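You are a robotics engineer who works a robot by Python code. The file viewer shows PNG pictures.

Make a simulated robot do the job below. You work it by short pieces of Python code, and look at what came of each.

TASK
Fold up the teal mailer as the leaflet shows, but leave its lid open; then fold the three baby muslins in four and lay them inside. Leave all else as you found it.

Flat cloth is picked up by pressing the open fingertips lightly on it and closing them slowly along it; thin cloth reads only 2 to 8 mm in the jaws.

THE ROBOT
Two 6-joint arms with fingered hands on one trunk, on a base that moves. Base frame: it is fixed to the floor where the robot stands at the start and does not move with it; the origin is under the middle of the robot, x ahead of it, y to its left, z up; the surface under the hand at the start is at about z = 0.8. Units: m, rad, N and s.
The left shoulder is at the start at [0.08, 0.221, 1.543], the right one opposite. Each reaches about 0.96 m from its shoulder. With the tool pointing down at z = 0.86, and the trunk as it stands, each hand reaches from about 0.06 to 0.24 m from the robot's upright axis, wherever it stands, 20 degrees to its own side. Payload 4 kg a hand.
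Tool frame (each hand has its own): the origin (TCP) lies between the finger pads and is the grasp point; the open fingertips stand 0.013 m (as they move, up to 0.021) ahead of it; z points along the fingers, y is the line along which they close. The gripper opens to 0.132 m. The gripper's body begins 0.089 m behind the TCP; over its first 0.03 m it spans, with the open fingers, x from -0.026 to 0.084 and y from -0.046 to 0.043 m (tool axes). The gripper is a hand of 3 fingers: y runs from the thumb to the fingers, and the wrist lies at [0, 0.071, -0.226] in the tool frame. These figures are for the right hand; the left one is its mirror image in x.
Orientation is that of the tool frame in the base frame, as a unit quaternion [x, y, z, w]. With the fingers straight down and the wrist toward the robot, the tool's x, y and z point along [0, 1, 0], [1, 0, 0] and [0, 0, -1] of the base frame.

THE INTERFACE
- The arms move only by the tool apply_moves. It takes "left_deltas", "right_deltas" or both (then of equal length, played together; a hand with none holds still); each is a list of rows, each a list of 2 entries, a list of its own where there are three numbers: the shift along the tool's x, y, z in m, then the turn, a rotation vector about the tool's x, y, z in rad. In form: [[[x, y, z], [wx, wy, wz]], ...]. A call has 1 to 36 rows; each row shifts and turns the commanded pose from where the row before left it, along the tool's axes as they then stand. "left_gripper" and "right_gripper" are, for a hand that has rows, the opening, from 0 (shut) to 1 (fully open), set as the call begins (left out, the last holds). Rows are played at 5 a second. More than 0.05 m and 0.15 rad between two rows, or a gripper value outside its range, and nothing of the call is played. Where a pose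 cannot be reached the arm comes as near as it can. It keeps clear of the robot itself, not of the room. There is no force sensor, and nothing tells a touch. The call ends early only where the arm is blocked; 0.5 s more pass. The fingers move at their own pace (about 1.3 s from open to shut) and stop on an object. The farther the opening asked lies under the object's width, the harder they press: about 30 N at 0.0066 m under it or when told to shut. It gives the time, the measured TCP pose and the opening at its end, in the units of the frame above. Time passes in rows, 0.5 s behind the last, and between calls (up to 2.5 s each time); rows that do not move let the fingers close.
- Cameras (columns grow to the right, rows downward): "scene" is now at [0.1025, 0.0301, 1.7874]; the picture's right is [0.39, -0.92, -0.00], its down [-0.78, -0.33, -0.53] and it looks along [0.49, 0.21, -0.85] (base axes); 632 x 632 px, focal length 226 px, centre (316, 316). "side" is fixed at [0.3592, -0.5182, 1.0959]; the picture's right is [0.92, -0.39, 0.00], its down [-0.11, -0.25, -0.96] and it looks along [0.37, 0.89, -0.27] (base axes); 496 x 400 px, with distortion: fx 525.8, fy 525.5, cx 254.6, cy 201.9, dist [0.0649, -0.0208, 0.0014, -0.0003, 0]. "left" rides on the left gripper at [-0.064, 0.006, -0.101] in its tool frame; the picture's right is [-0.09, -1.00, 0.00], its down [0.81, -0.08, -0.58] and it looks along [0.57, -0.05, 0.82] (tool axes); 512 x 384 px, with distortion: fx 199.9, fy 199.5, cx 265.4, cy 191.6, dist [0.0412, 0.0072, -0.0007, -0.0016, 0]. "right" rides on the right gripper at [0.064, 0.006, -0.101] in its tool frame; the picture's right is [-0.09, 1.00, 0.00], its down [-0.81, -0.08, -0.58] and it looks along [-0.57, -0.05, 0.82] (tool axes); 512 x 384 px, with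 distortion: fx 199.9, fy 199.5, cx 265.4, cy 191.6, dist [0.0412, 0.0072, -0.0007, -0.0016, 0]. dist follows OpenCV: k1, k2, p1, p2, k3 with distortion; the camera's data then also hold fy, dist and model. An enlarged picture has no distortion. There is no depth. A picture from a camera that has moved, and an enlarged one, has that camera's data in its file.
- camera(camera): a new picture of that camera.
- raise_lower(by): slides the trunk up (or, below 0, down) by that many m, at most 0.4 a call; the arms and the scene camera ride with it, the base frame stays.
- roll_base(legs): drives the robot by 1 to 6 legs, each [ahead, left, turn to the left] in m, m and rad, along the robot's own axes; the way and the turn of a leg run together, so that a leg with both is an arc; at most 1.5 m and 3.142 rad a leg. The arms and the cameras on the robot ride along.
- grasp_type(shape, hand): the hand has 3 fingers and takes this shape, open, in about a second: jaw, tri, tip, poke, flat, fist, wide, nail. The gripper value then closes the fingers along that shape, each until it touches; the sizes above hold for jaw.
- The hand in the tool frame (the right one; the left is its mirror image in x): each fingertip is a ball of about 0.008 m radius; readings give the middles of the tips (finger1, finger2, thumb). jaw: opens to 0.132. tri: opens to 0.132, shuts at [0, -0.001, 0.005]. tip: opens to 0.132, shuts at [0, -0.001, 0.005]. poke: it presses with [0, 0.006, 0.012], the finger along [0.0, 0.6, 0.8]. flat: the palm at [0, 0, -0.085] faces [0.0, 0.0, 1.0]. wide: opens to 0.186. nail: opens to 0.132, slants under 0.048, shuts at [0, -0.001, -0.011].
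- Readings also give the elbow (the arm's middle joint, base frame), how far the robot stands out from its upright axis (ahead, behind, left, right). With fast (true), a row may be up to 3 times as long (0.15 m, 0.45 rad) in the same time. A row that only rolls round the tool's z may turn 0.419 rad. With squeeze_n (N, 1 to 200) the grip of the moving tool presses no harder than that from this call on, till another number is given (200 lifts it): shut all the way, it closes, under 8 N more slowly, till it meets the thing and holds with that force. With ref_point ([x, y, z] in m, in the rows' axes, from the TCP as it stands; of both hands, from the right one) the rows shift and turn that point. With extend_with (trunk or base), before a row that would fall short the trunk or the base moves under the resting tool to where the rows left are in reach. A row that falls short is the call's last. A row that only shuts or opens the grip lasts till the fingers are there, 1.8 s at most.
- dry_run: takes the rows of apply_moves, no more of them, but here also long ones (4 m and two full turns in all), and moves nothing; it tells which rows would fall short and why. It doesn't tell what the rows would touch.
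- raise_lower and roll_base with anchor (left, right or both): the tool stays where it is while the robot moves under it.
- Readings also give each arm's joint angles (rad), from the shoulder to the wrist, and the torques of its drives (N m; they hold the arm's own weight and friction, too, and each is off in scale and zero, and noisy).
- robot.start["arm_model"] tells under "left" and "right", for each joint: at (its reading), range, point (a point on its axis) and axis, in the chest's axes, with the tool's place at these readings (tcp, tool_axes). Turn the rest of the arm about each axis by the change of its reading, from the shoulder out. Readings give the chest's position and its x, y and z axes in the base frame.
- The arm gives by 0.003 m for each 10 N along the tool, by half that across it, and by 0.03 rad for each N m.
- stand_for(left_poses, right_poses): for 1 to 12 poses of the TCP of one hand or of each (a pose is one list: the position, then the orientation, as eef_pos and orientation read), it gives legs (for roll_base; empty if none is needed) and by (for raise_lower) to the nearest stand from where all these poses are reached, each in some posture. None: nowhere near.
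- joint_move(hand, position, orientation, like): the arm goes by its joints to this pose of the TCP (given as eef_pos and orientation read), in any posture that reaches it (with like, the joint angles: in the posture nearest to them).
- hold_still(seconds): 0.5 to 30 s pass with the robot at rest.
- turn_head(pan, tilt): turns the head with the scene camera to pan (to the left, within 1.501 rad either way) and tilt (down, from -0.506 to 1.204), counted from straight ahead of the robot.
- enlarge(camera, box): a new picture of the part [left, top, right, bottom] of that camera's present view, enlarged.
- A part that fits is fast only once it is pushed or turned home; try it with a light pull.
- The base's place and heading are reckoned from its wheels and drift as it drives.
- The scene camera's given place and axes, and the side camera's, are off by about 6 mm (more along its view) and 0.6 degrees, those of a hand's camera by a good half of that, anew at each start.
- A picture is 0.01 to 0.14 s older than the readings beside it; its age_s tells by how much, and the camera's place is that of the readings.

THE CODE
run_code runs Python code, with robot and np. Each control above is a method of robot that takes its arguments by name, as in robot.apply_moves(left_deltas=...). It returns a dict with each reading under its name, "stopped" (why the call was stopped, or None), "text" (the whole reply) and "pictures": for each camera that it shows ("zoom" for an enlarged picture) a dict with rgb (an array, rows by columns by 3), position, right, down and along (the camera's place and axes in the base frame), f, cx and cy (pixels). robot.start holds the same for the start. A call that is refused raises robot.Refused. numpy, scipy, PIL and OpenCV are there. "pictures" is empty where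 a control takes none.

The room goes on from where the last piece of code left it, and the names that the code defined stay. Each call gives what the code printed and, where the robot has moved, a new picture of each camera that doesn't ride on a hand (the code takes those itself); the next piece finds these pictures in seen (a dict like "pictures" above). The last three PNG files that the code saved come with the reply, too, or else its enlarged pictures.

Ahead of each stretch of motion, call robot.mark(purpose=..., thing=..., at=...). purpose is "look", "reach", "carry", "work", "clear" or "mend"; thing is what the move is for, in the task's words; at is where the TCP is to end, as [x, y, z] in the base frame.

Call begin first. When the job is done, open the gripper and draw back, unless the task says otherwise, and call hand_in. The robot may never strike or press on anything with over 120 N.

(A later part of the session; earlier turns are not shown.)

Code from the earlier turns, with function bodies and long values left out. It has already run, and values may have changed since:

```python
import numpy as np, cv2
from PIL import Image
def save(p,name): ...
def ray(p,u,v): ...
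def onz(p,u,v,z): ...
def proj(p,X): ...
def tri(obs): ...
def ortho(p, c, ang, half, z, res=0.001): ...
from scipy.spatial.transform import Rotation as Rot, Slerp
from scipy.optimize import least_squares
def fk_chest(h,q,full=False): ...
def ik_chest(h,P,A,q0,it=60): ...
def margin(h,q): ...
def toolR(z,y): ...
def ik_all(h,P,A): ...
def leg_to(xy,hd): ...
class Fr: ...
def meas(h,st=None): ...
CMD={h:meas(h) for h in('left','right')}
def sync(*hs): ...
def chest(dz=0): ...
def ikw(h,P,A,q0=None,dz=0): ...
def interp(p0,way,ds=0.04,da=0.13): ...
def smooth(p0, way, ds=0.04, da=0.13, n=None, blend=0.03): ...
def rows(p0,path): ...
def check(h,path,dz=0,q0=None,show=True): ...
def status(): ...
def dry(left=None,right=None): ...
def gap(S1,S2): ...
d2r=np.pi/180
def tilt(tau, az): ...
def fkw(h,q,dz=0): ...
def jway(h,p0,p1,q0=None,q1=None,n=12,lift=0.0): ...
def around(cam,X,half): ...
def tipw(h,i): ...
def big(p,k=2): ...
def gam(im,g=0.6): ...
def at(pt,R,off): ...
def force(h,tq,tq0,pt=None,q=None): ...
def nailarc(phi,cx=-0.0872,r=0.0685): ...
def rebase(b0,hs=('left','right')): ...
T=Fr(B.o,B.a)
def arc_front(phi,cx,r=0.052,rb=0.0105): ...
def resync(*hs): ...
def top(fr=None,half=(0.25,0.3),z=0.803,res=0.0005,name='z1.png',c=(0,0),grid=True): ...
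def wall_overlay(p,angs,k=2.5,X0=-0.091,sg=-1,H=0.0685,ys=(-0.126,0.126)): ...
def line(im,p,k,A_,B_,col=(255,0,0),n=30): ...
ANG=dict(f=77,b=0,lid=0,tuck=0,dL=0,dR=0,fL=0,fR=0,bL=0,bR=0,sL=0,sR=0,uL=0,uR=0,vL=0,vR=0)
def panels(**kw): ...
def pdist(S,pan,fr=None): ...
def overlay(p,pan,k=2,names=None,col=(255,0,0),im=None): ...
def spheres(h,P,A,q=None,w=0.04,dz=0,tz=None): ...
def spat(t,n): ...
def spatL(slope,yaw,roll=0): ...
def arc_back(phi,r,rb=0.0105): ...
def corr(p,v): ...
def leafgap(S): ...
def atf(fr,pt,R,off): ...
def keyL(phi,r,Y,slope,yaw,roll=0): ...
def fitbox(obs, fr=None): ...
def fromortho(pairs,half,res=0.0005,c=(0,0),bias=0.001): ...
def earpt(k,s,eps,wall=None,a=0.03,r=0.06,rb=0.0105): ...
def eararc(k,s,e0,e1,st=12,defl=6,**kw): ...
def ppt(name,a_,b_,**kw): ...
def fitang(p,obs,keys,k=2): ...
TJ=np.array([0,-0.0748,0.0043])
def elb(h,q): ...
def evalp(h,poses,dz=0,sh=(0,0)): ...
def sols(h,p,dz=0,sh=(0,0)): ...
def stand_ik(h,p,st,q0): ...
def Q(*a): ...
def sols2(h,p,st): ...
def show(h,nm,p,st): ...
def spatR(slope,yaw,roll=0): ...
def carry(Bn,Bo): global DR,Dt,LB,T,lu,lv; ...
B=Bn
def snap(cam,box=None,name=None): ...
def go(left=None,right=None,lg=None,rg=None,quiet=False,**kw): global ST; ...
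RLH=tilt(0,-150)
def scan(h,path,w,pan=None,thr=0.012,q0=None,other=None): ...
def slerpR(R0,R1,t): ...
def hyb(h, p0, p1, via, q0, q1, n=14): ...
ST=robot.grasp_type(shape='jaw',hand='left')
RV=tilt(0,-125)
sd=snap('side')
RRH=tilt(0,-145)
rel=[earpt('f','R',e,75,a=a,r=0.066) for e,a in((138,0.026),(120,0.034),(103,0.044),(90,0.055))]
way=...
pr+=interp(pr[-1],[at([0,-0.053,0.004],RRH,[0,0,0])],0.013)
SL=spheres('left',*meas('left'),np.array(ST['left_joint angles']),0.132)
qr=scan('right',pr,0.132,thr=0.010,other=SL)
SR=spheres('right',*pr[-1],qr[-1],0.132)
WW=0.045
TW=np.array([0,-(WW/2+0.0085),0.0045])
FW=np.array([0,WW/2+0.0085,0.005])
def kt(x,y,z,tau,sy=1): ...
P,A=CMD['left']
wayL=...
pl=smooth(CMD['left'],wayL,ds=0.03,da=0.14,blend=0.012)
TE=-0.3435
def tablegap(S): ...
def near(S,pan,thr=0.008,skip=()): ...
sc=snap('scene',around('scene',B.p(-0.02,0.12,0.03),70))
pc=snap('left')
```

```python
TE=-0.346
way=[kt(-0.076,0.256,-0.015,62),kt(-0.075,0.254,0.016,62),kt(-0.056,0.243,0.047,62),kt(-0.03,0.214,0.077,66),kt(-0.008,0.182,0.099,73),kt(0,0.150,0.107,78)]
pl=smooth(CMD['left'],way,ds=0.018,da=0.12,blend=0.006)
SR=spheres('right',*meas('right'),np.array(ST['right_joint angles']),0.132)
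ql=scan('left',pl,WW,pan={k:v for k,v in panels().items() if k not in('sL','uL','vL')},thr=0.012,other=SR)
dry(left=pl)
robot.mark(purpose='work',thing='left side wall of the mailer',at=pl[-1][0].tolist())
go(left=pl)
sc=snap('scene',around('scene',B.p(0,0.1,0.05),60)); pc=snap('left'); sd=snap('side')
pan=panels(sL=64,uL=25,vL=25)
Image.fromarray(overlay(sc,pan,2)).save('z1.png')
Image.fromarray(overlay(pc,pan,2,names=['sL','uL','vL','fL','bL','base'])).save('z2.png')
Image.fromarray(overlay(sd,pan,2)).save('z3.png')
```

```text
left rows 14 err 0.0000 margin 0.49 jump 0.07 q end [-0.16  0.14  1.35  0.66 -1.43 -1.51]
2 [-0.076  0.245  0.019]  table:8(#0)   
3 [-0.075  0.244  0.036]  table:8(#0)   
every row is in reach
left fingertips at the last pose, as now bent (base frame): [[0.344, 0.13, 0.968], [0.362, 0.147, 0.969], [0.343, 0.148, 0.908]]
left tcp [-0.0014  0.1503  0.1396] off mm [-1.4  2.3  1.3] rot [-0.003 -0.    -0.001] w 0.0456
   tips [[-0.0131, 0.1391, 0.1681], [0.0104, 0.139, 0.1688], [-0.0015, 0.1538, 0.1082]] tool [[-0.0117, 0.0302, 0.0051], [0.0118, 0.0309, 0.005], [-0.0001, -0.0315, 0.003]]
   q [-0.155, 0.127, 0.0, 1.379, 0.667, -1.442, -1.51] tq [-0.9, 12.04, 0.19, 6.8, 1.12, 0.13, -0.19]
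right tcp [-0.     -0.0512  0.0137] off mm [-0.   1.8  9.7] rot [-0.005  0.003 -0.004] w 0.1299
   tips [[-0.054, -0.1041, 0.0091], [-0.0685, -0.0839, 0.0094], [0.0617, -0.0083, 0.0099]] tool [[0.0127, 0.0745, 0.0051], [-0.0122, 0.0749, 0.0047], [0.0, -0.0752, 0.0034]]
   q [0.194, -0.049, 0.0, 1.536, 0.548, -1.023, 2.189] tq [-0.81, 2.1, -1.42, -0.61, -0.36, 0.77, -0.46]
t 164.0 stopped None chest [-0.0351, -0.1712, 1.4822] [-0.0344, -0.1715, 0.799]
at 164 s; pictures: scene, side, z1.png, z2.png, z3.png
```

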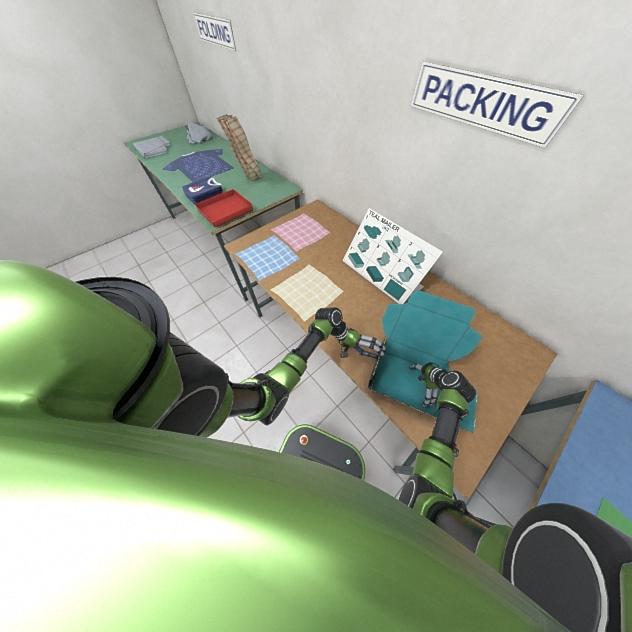

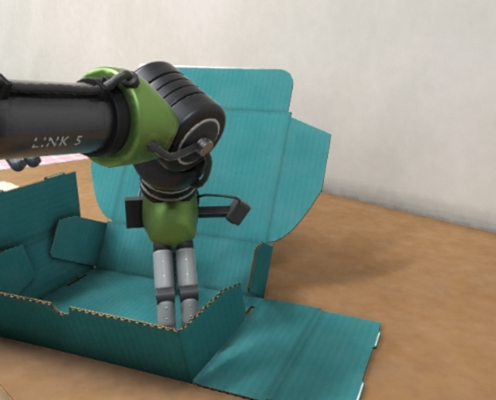

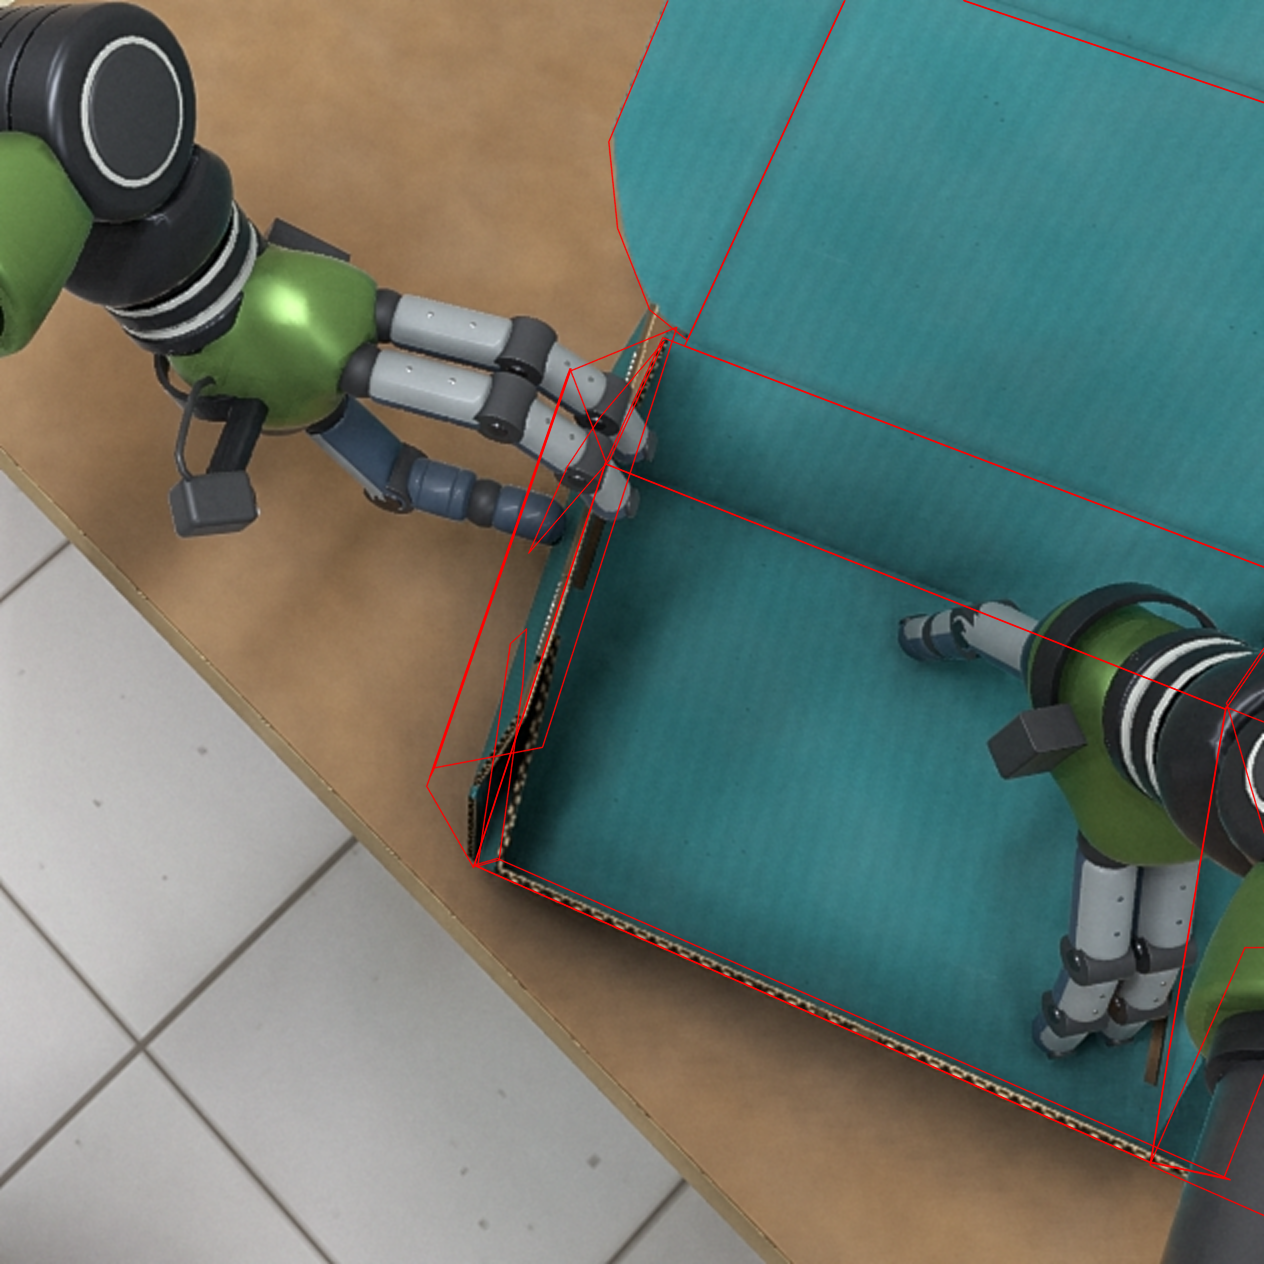

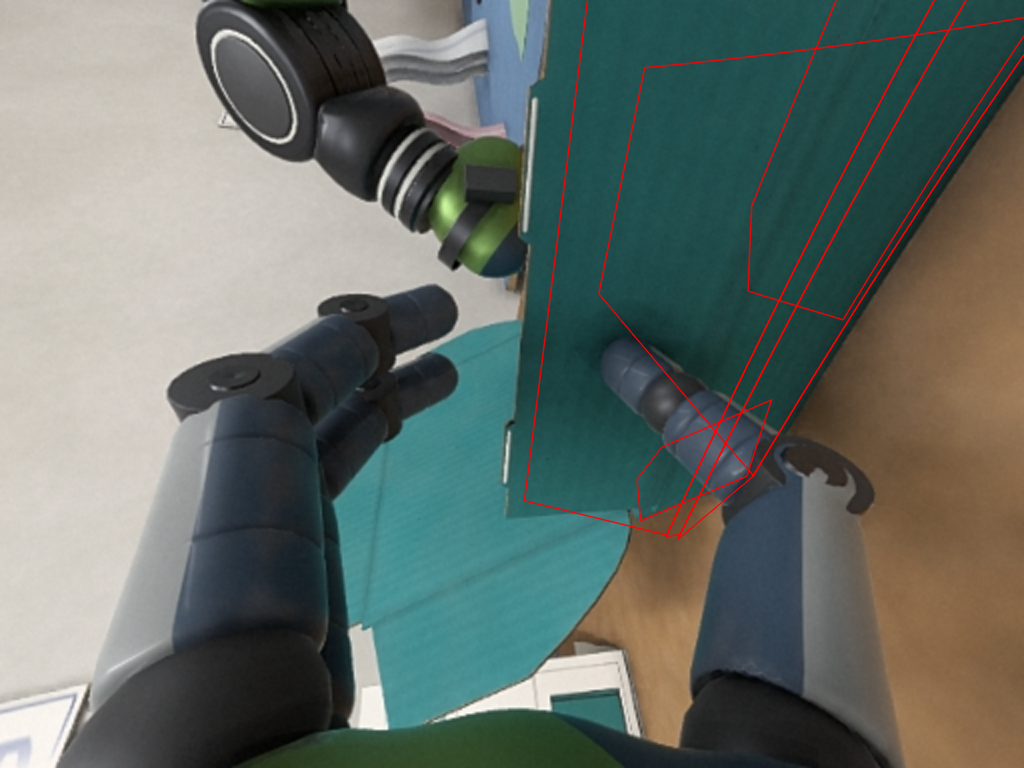

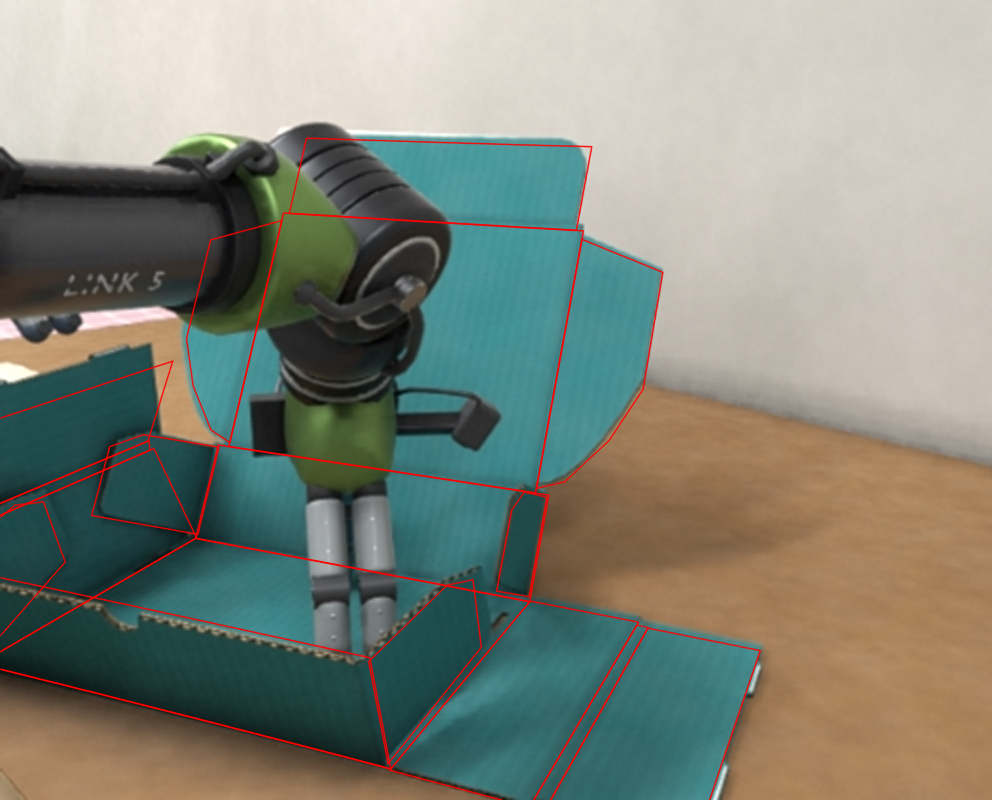

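```python
ANG.update(sL=90,uL=5,vL=5,bL=88,fL=88,b=61,f=73)
way=[kt(0,0.128,0.104,82),kt(0,0.128,0.08,83),kt(0,0.131,0.057,77),kt(0,0.135,0.053,60),kt(0,0.1365,0.05,45)]
pl=smooth(CMD['left'],way,ds=0.016,da=0.12,blend=0.005)
ql=scan('left',pl,WW,pan={k:v for k,v in panels().items() if k not in('sL','uL','vL')},thr=0.008,other=SR)
print([B.inv(P+A@FW)[1:].round(3).tolist() for P,A in pl])
robot.mark(purpose='work',thing='left inner wall of the mailer',at=pl[-1][0].tolist())
go(left=pl)
def look3(pan,c=(0,0.1,0.05),hand='left',names=None):
    global sc,pc,sd
    sc=snap('scene',around('scene',B.p(*c),55)); pc=snap(hand); sd=snap('side')
    Image.fromarray(overlay(sc,pan,2,names=names)).save('z1.png')
    Image.fromarray(gam(big(pc,2),0.7)).save('z2.png')
    Image.fromarray(gam(big(sd,2),0.7)).save('z3.png')
look3(panels(sL=90,uL=36,vL=36),names=['sL','vL','base','b','f'])
```

```text
left rows 10 err 0.0000 margin 0.48 jump 0.13 q end [-0.43  0.23  1.33  0.08 -1.53 -1.17]
[[0.13, 0.167], [0.119, 0.161], [0.12, 0.145], [0.118, 0.13], [0.115, 0.116], [0.11, 0.112], [0.105, 0.108], [0.1, 0.102], [0.095, 0.096], [0.092, 0.093]]
left tcp [-0.0013  0.1197  0.078 ] off mm [-1.3  2.   2.9] rot [-0.01  -0.003 -0.002] w 0.0453
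   tips [[-0.0131, 0.095, 0.096], [0.0104, 0.0945, 0.0966], [-0.0012, 0.1394, 0.0524]] tool [[-0.0117, 0.0302, 0.0051], [0.0118, 0.0309, 0.005], [-0.0001, -0.032, 0.0039]]
   q [-0.429, 0.208, 0.0, 1.365, 0.089, -1.534, -1.169] tq [-1.61, 11.93, 0.06, 5.12, -0.2, -0.15, -0.2]
right tcp [-0.     -0.0513  0.0144] off mm [-0.   1.7 10.4] rot [-0.007  0.002 -0.006] w 0.1318
   tips [[-0.0526, -0.1022, 0.0087], [-0.0668, -0.0832, 0.0097], [0.0617, -0.0086, 0.01]] tool [[0.0119, 0.0721, 0.0062], [-0.0118, 0.073, 0.0051], [-0.0001, -0.0751, 0.004]]
   q [0.194, -0.049, 0.0, 1.536, 0.548, -1.023, 2.189] tq [-0.22, 1.48, -1.42, -1.59, -0.43, 0.46, -0.43]
t 166.7 stopped None chest [-0.0354, -0.1718, 1.4822] [-0.0344, -0.1716, 0.799]
at 167 s; pictures: scene, side, z1.png, z2.png, z3.png
```

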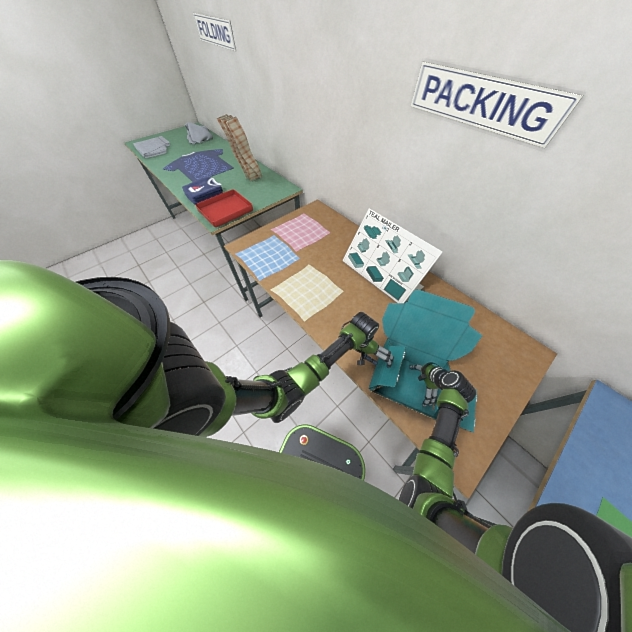

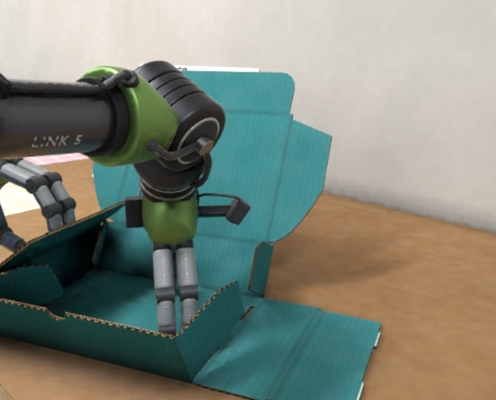

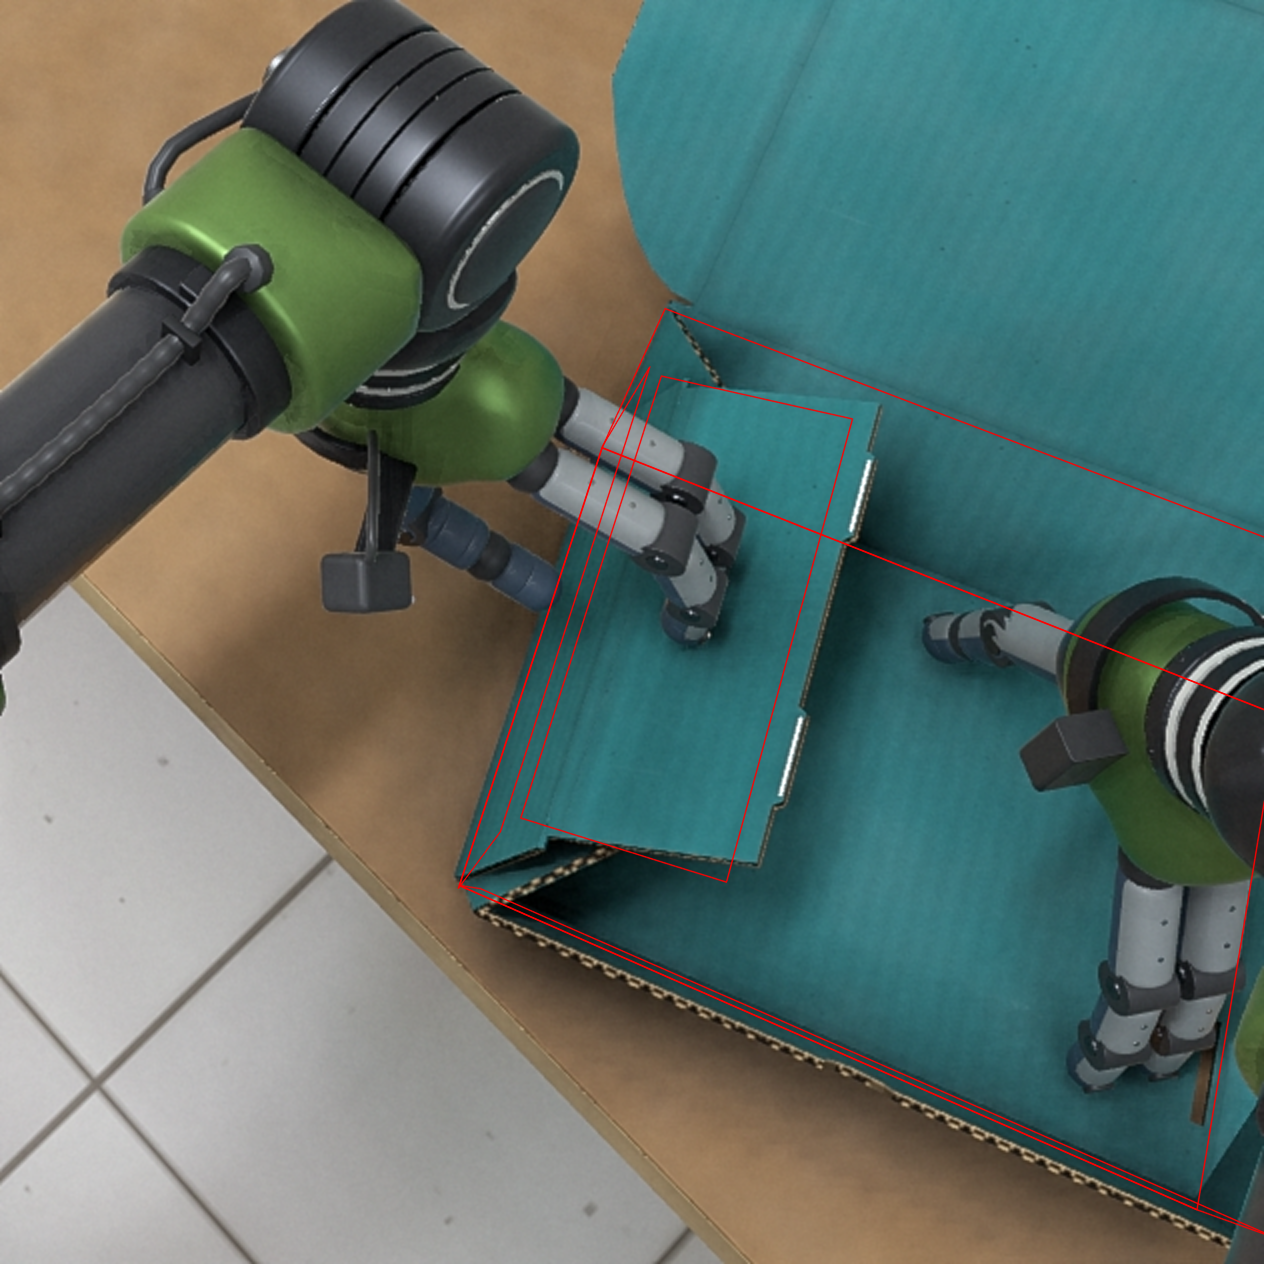

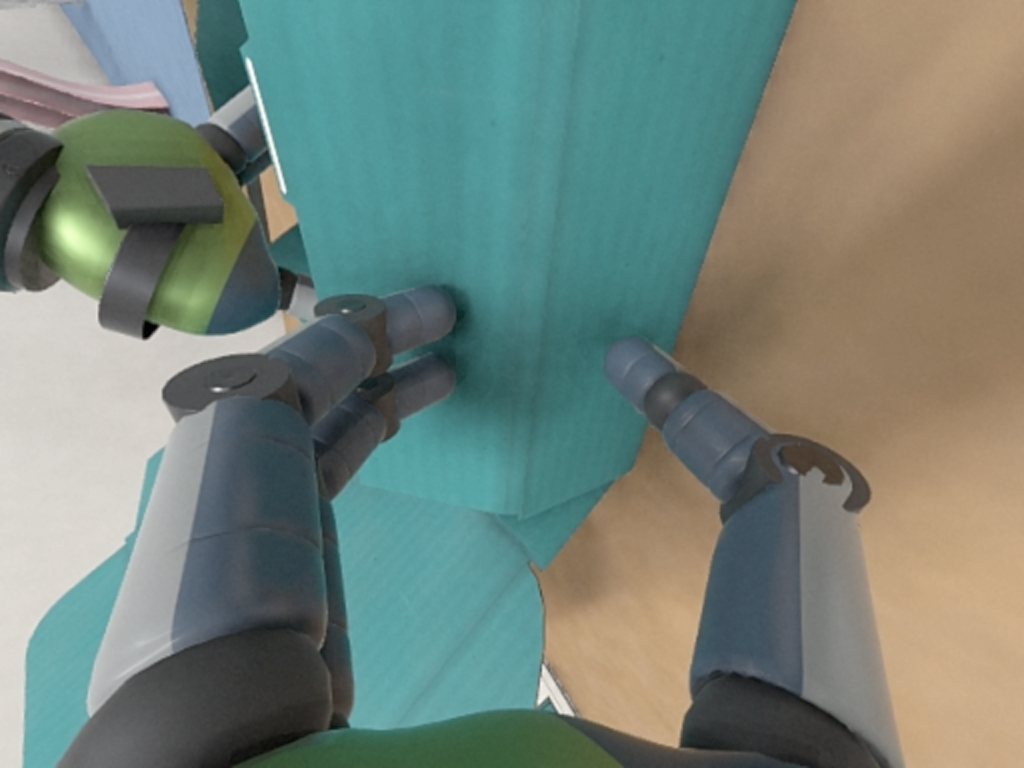

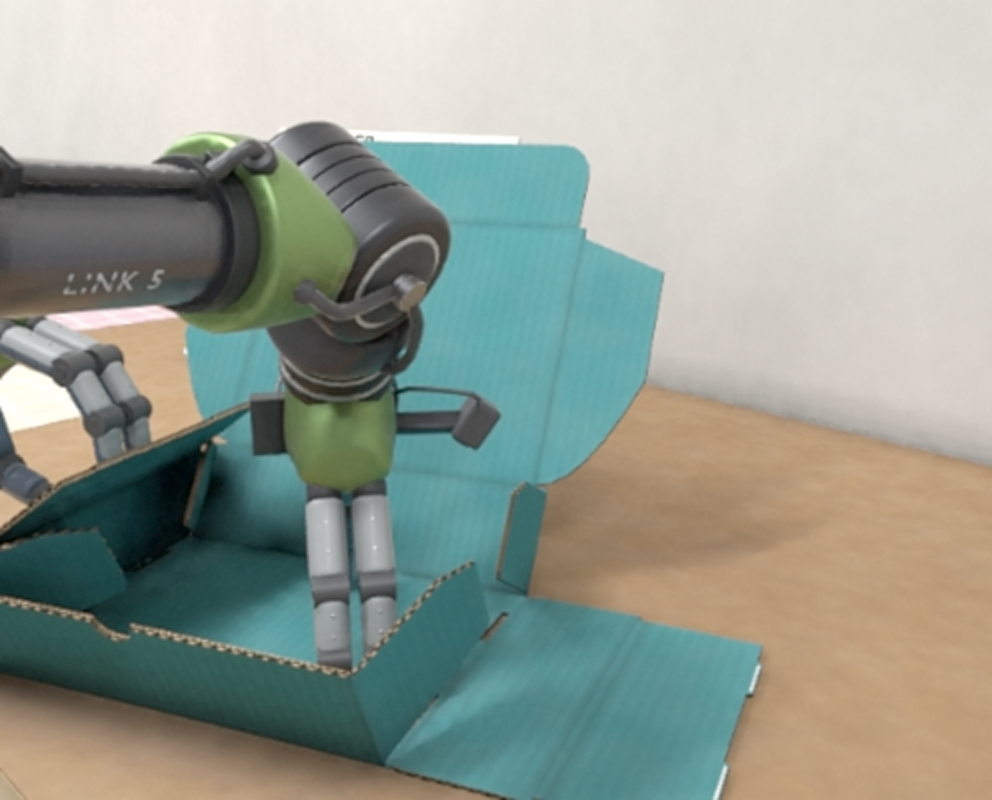

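```python
obs=[('vL',0.0655,0.087,(881,405)),('vL',0.0655,-0.087,(759,864)),('sL',0.0695,-0.092,(547,845)),('f',0.0685,0.126,(478,912)),('b',0.0675,0.126,(670,303))]
ANG.update(uL=30,vL=30)
f=least_squares(lambda v: np.concatenate([(proj(sc,ppt(n,a,b,sL=v[0],uL=v[1],vL=v[1],f=v[2],b=v[3]))+0.5)*2-u for n,a,b,u in obs]),[100,30,60,58]); print(f.x.round(1),f.fun.round(1))
a=dict(sL=f.x[0],uL=f.x[1],vL=f.x[1],f=f.x[2],b=f.x[3],fL=120,bL=120)
s2=snap('scene',around('scene',B.p(0,-0.02,0.04),62)); pr_=snap('right')
Image.fromarray(overlay(s2,panels(**a),2)).save('z1.png')
Image.fromarray(overlay(sd,panels(**a),2,im=gam(big(sd,2),0.6))).save('z2.png')
Image.fromarray(gam(big(pr_,2),0.6)).save('z3.png')
```

```text
[102.7  19.6  66.9  57. ] [ 0.8 -5.  -2.6  6.9 -3.2  7.2 -5.8 -2.1 -4.2 -0.7]
at 167 s; pictures: z1.png, z2.png, z3.png
```

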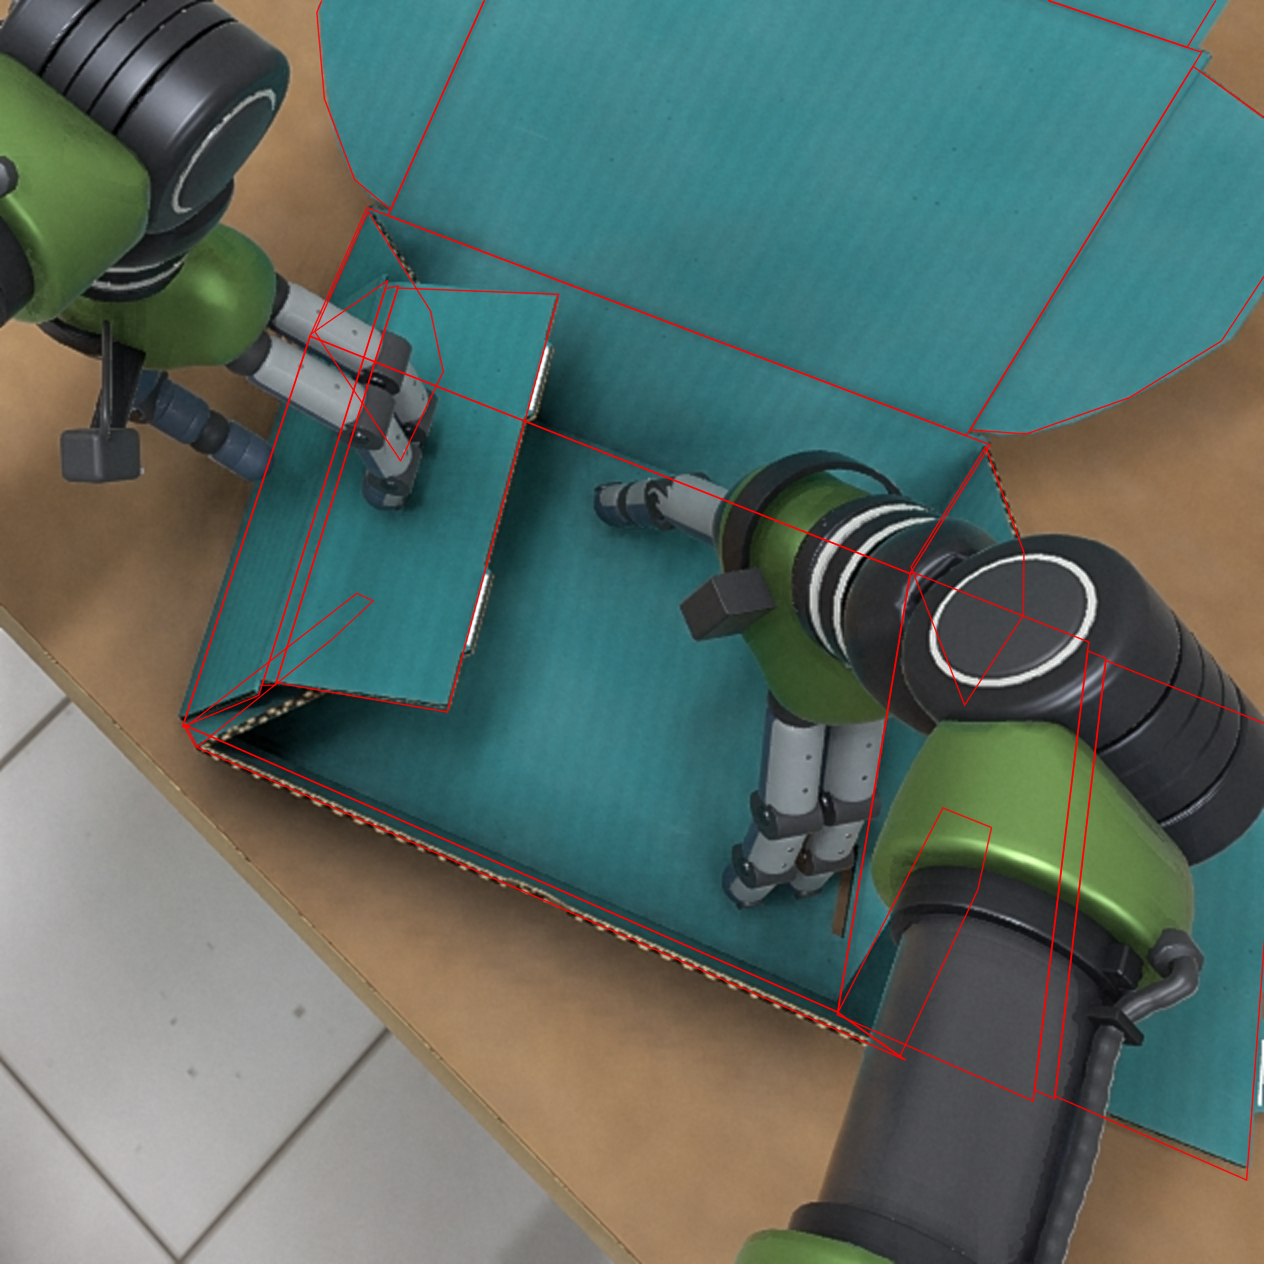

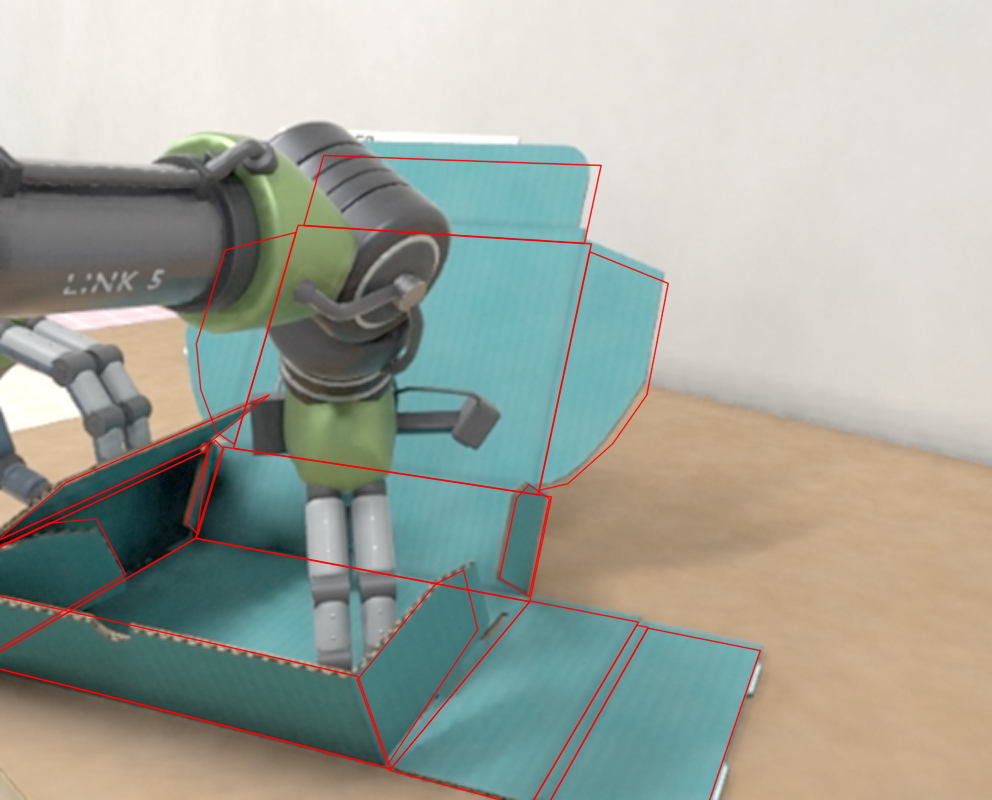

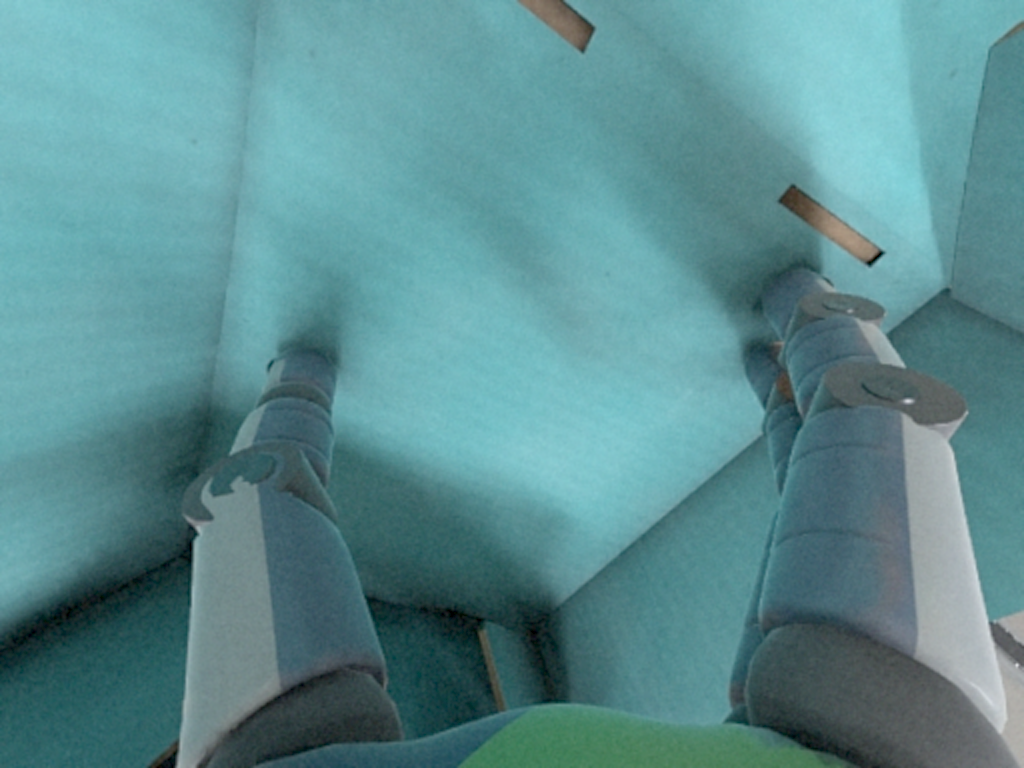

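```python
ANG.update(sL=102.7,uL=19.6,vL=19.6,f=66,b=57,fL=120,bL=118,fR=85,bR=84)
def RY(deg): return B.R@Rot.from_euler('y',deg*d2r).as_matrix()@B.R.T
def earpose(k,w,tl,a=0.04,r=0.06,eps=88):
    return (B.p(earpt(k,'R',eps,w,a=a,r=r,rb=0)),RY(tl)@tilt(0,-90))
E0=earpose('f',66,-21); preE=(E0[0]-E0[1][:,2]*0.045,E0[1])
P,A=CMD['right']
pr=smooth(CMD['right'],[(np.r_[P[:2],0.84],A),(B.p(-0.005,-0.065,0.10),tilt(0,-135)),(B.p(-0.04,-0.11,0.125),slerpR(RRH,E0[1],0.7)),preE],ds=0.03,da=0.14,blend=0.012)
SL=spheres('left',*meas('left'),np.array(ST['left_joint angles']),WW)
w_=np.interp(np.arange(len(pr)),[0,2,7],[0.132,0.132,0.04])
qs=scan('right',pr,w_,thr=0.01,other=SL)
q=qs[-1]
for k,w,tl in(('f',66,-21),('f',89,2),('b',57,4),('b',73,-12),('b',90,-29)):
    p=earpose(k,w,tl); q,e=ikw('right',*p,q); S=spheres('right',*p,q,0.003); print(k,w,B.inv(p[0]).round(3),'m %.2f e %.3f'%(margin('right',q),e),near(S,panels(**{k:w,k+'R':88}),0.02),'%.3f'%gap(S,SL))
dry(right=pr)
```

```text
right rows 11 err 0.0000 margin 0.23 jump 0.18 q end [ 0.59 -0.19  1.89  0.78 -1.78  1.01]
0 [-0.    -0.053  0.018] base:1(#0) table:4(#0)   
2 [-0.003 -0.06   0.073] fR:3(#10)   
3 [-0.006 -0.066  0.099] fR:6(#10)   
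f 66 [-0.052 -0.127  0.062] m 0.33 e 0.000 fR:-0(#10) 0.168
f 89 [-0.032 -0.127  0.043] m 0.18 e 0.000 fR:-0(#10) 0.162
b 57 [ 0.062 -0.127  0.068] m 0.23 e 0.000 bR:-0(#20) 0.169
b 73 [ 0.045 -0.127  0.057] m 0.35 e 0.000 bR:-0(#20) 0.162
b 90 [ 0.031 -0.127  0.041] m 0.55 e 0.000 bR:-0(#20) sR:20(#20) 0.162
every row is in reach
right fingertips at the last pose, as now bent (base frame): [[0.549, -0.141, 0.902], [0.533, -0.157, 0.895], [0.437, -0.043, 0.9]]
at 167 s; pictures: scene, side
```

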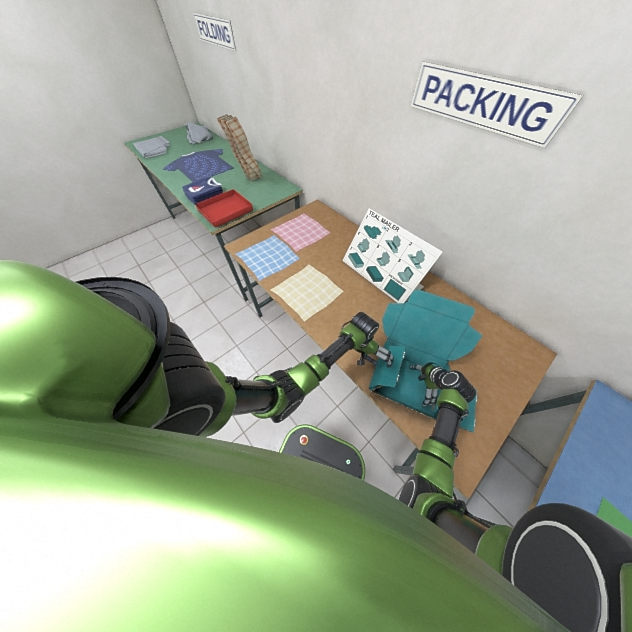

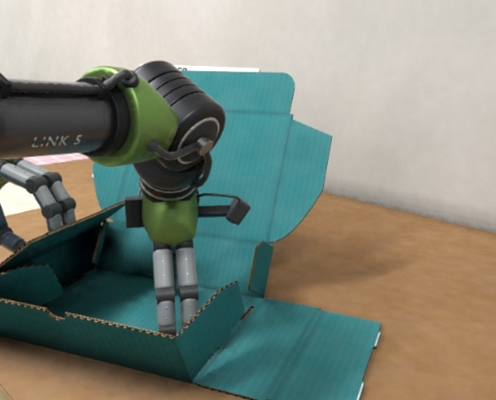

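```python
pr=smooth(CMD['right'],[(np.r_[P[:2],0.84],A),(B.p(0.003,-0.053,0.10),A),(B.p(-0.035,-0.105,0.125),slerpR(RRH,E0[1],0.65)),preE],ds=0.03,da=0.14,blend=0.012)
w_=np.interp(np.arange(len(pr)),[0,2,7],[0.132,0.132,0.04])
qs=scan('right',pr,w_,thr=0.01,other=SL)
robot.mark(purpose='reach',thing='front right ear of the mailer, to pull the front wall upright',at=E0[0].tolist())
go(right=pr[:2],quiet=True)
go(right=pr[2:],rg=0.04/0.132)
s2=snap('scene',around('scene',B.p(0,0.0,0.04),62)); pr_=snap('right'); sd=snap('side')
Image.fromarray(overlay(s2,panels(),2)).save('z1.png')
Image.fromarray(overlay(sd,panels(),2,im=gam(big(sd,2),0.6))).save('z2.png')
Image.fromarray(overlay(pr_,panels(),2,names=['fR','bR','base','f'],im=gam(big(pr_,2),0.6))).save('z3.png')
```

```text
right rows 12 err 0.0000 margin 0.23 jump 0.18 q end [ 0.59 -0.19  1.89  0.78 -1.78  1.01]
0 [-0.    -0.053  0.018] base:2(#0) table:5(#0)   
left tcp [0.0001 0.1184 0.0756] off mm [0.1 0.6 0.5] rot [-0.003  0.001 -0.001] w 0.045
   tips [[-0.0116, 0.0935, 0.0934], [0.0123, 0.0935, 0.093], [-0.0, 0.1382, 0.0501]] tool [[-0.0117, 0.0302, 0.0051], [0.0122, 0.0299, 0.0054], [-0.0001, -0.032, 0.0039]]
   q [-0.433, 0.208, 0.0, 1.365, 0.084, -1.536, -1.166] tq [-1.25, 14.34, 0.01, 7.29, 0.26, 0.08, -0.13]
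right tcp [-0.0691 -0.1263  0.1033] off mm [-0.5  0.8 -1.1] rot [0.001 0.003 0.001] w 0.0403
   tips [[-0.0561, -0.1546, 0.1035], [-0.0785, -0.1547, 0.0944], [-0.0675, -0.0969, 0.0994]] tool [[0.0122, 0.0283, 0.0044], [-0.012, 0.0284, 0.0049], [0.0001, -0.0294, 0.0043]]
   q [0.597, -0.199, 0.0, 1.904, 0.784, -1.785, 1.007] tq [0.07, 5.93, -1.57, 6.65, 0.64, 0.04, -0.16]
t 170.4 stopped None chest [-0.0313, -0.1704, 1.4821] [-0.0344, -0.1716, 0.799]
at 170 s; pictures: scene, side, z1.png, z2.png, z3.png
```

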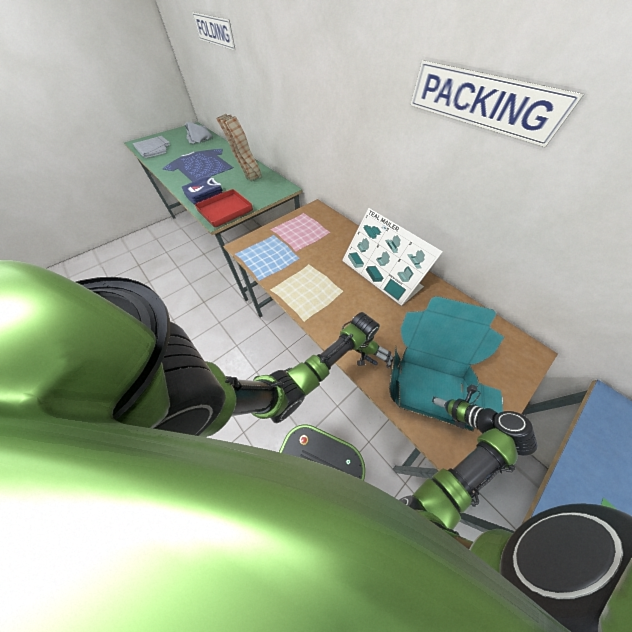

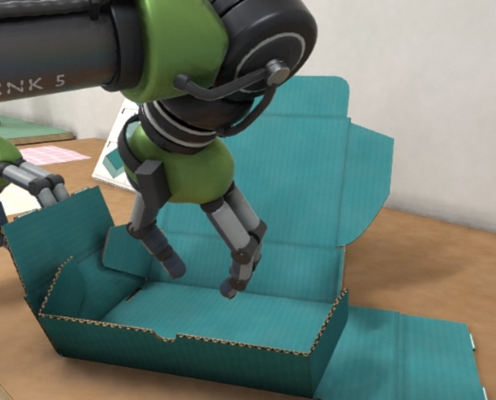

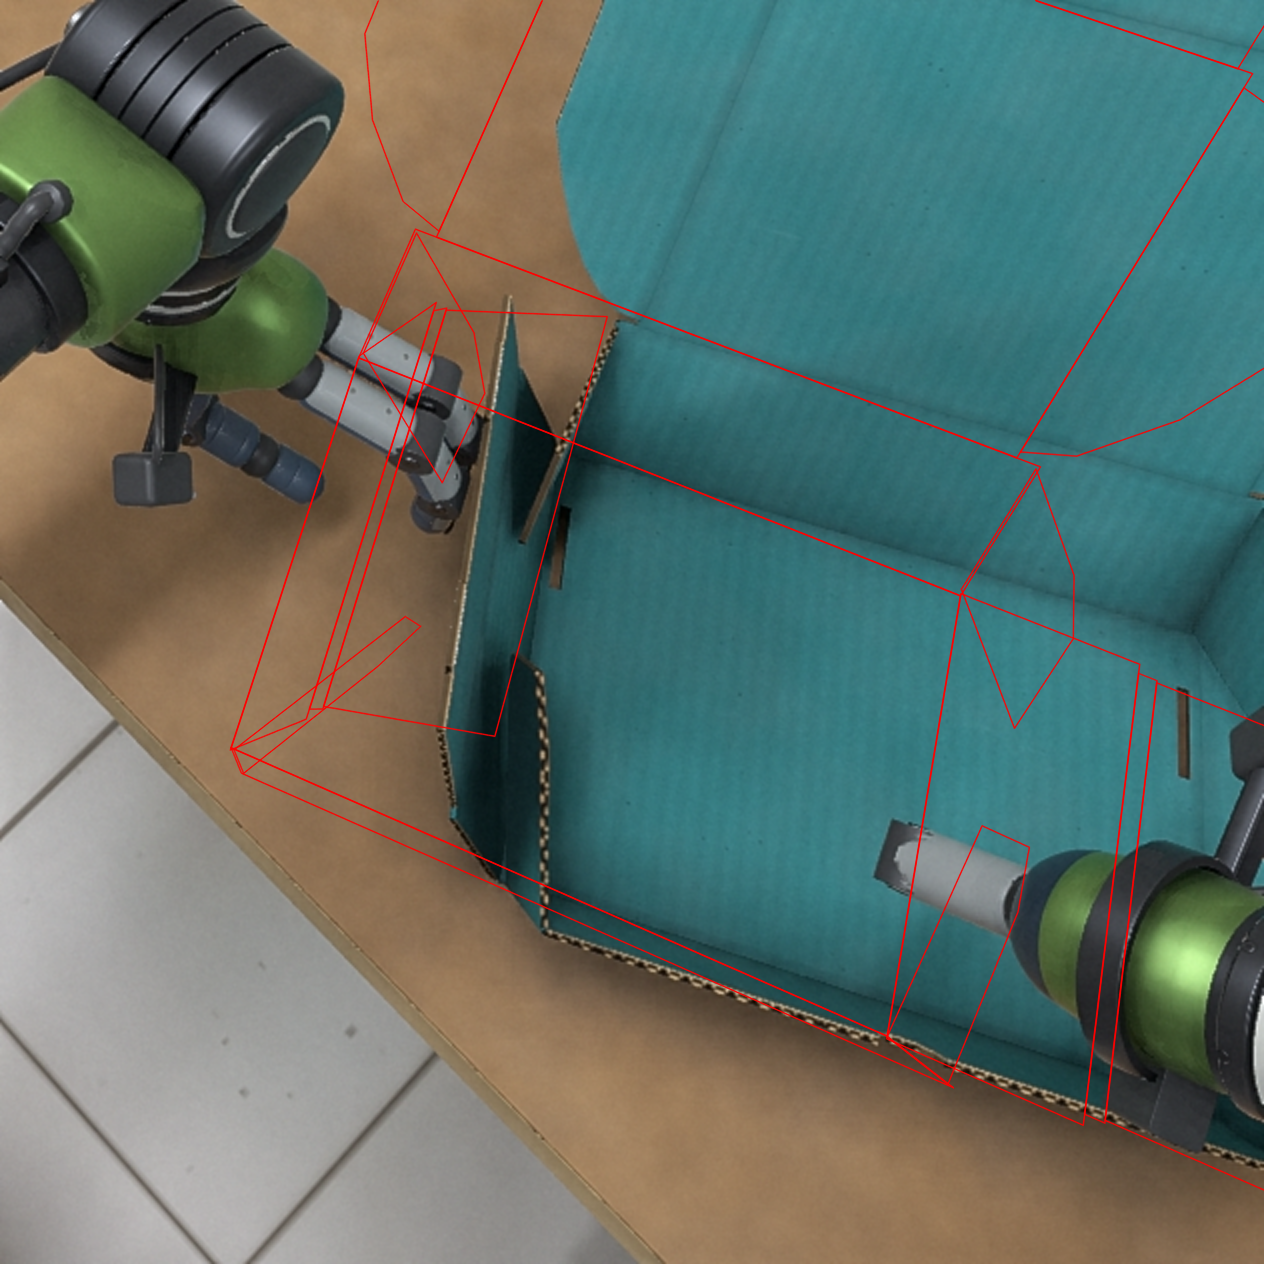

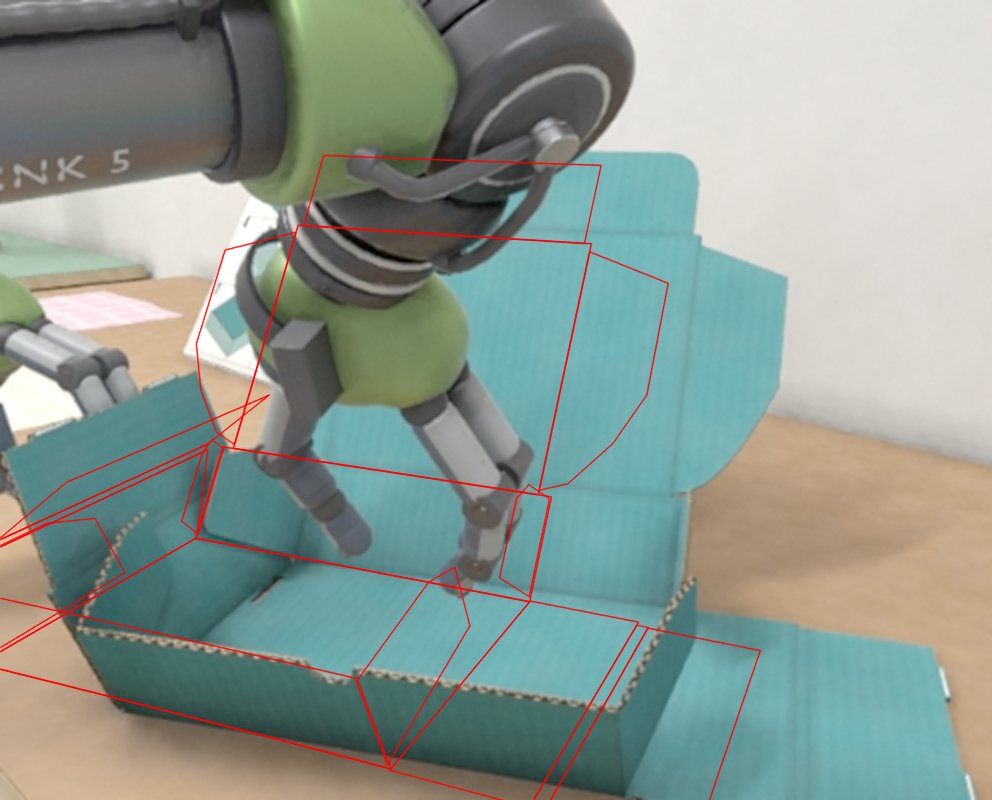

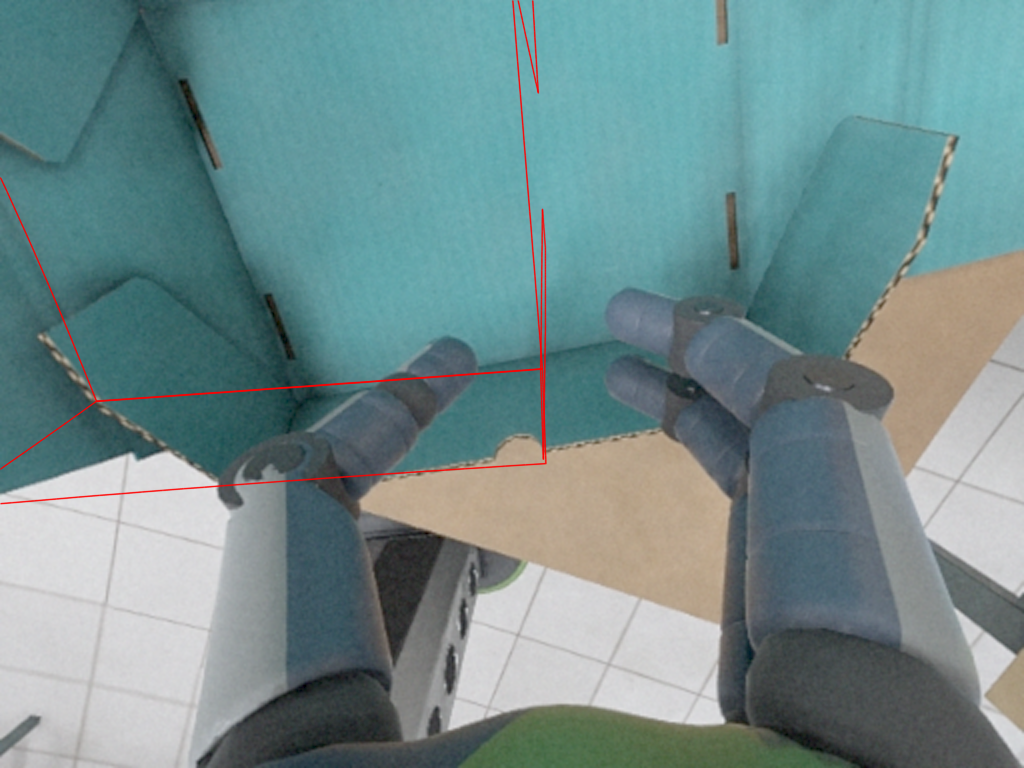

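```python
p=top(B,(0.15,0.3),grid=False,c=(0,-0.1))
```

```text
at 170 s; pictures: z1.png
```

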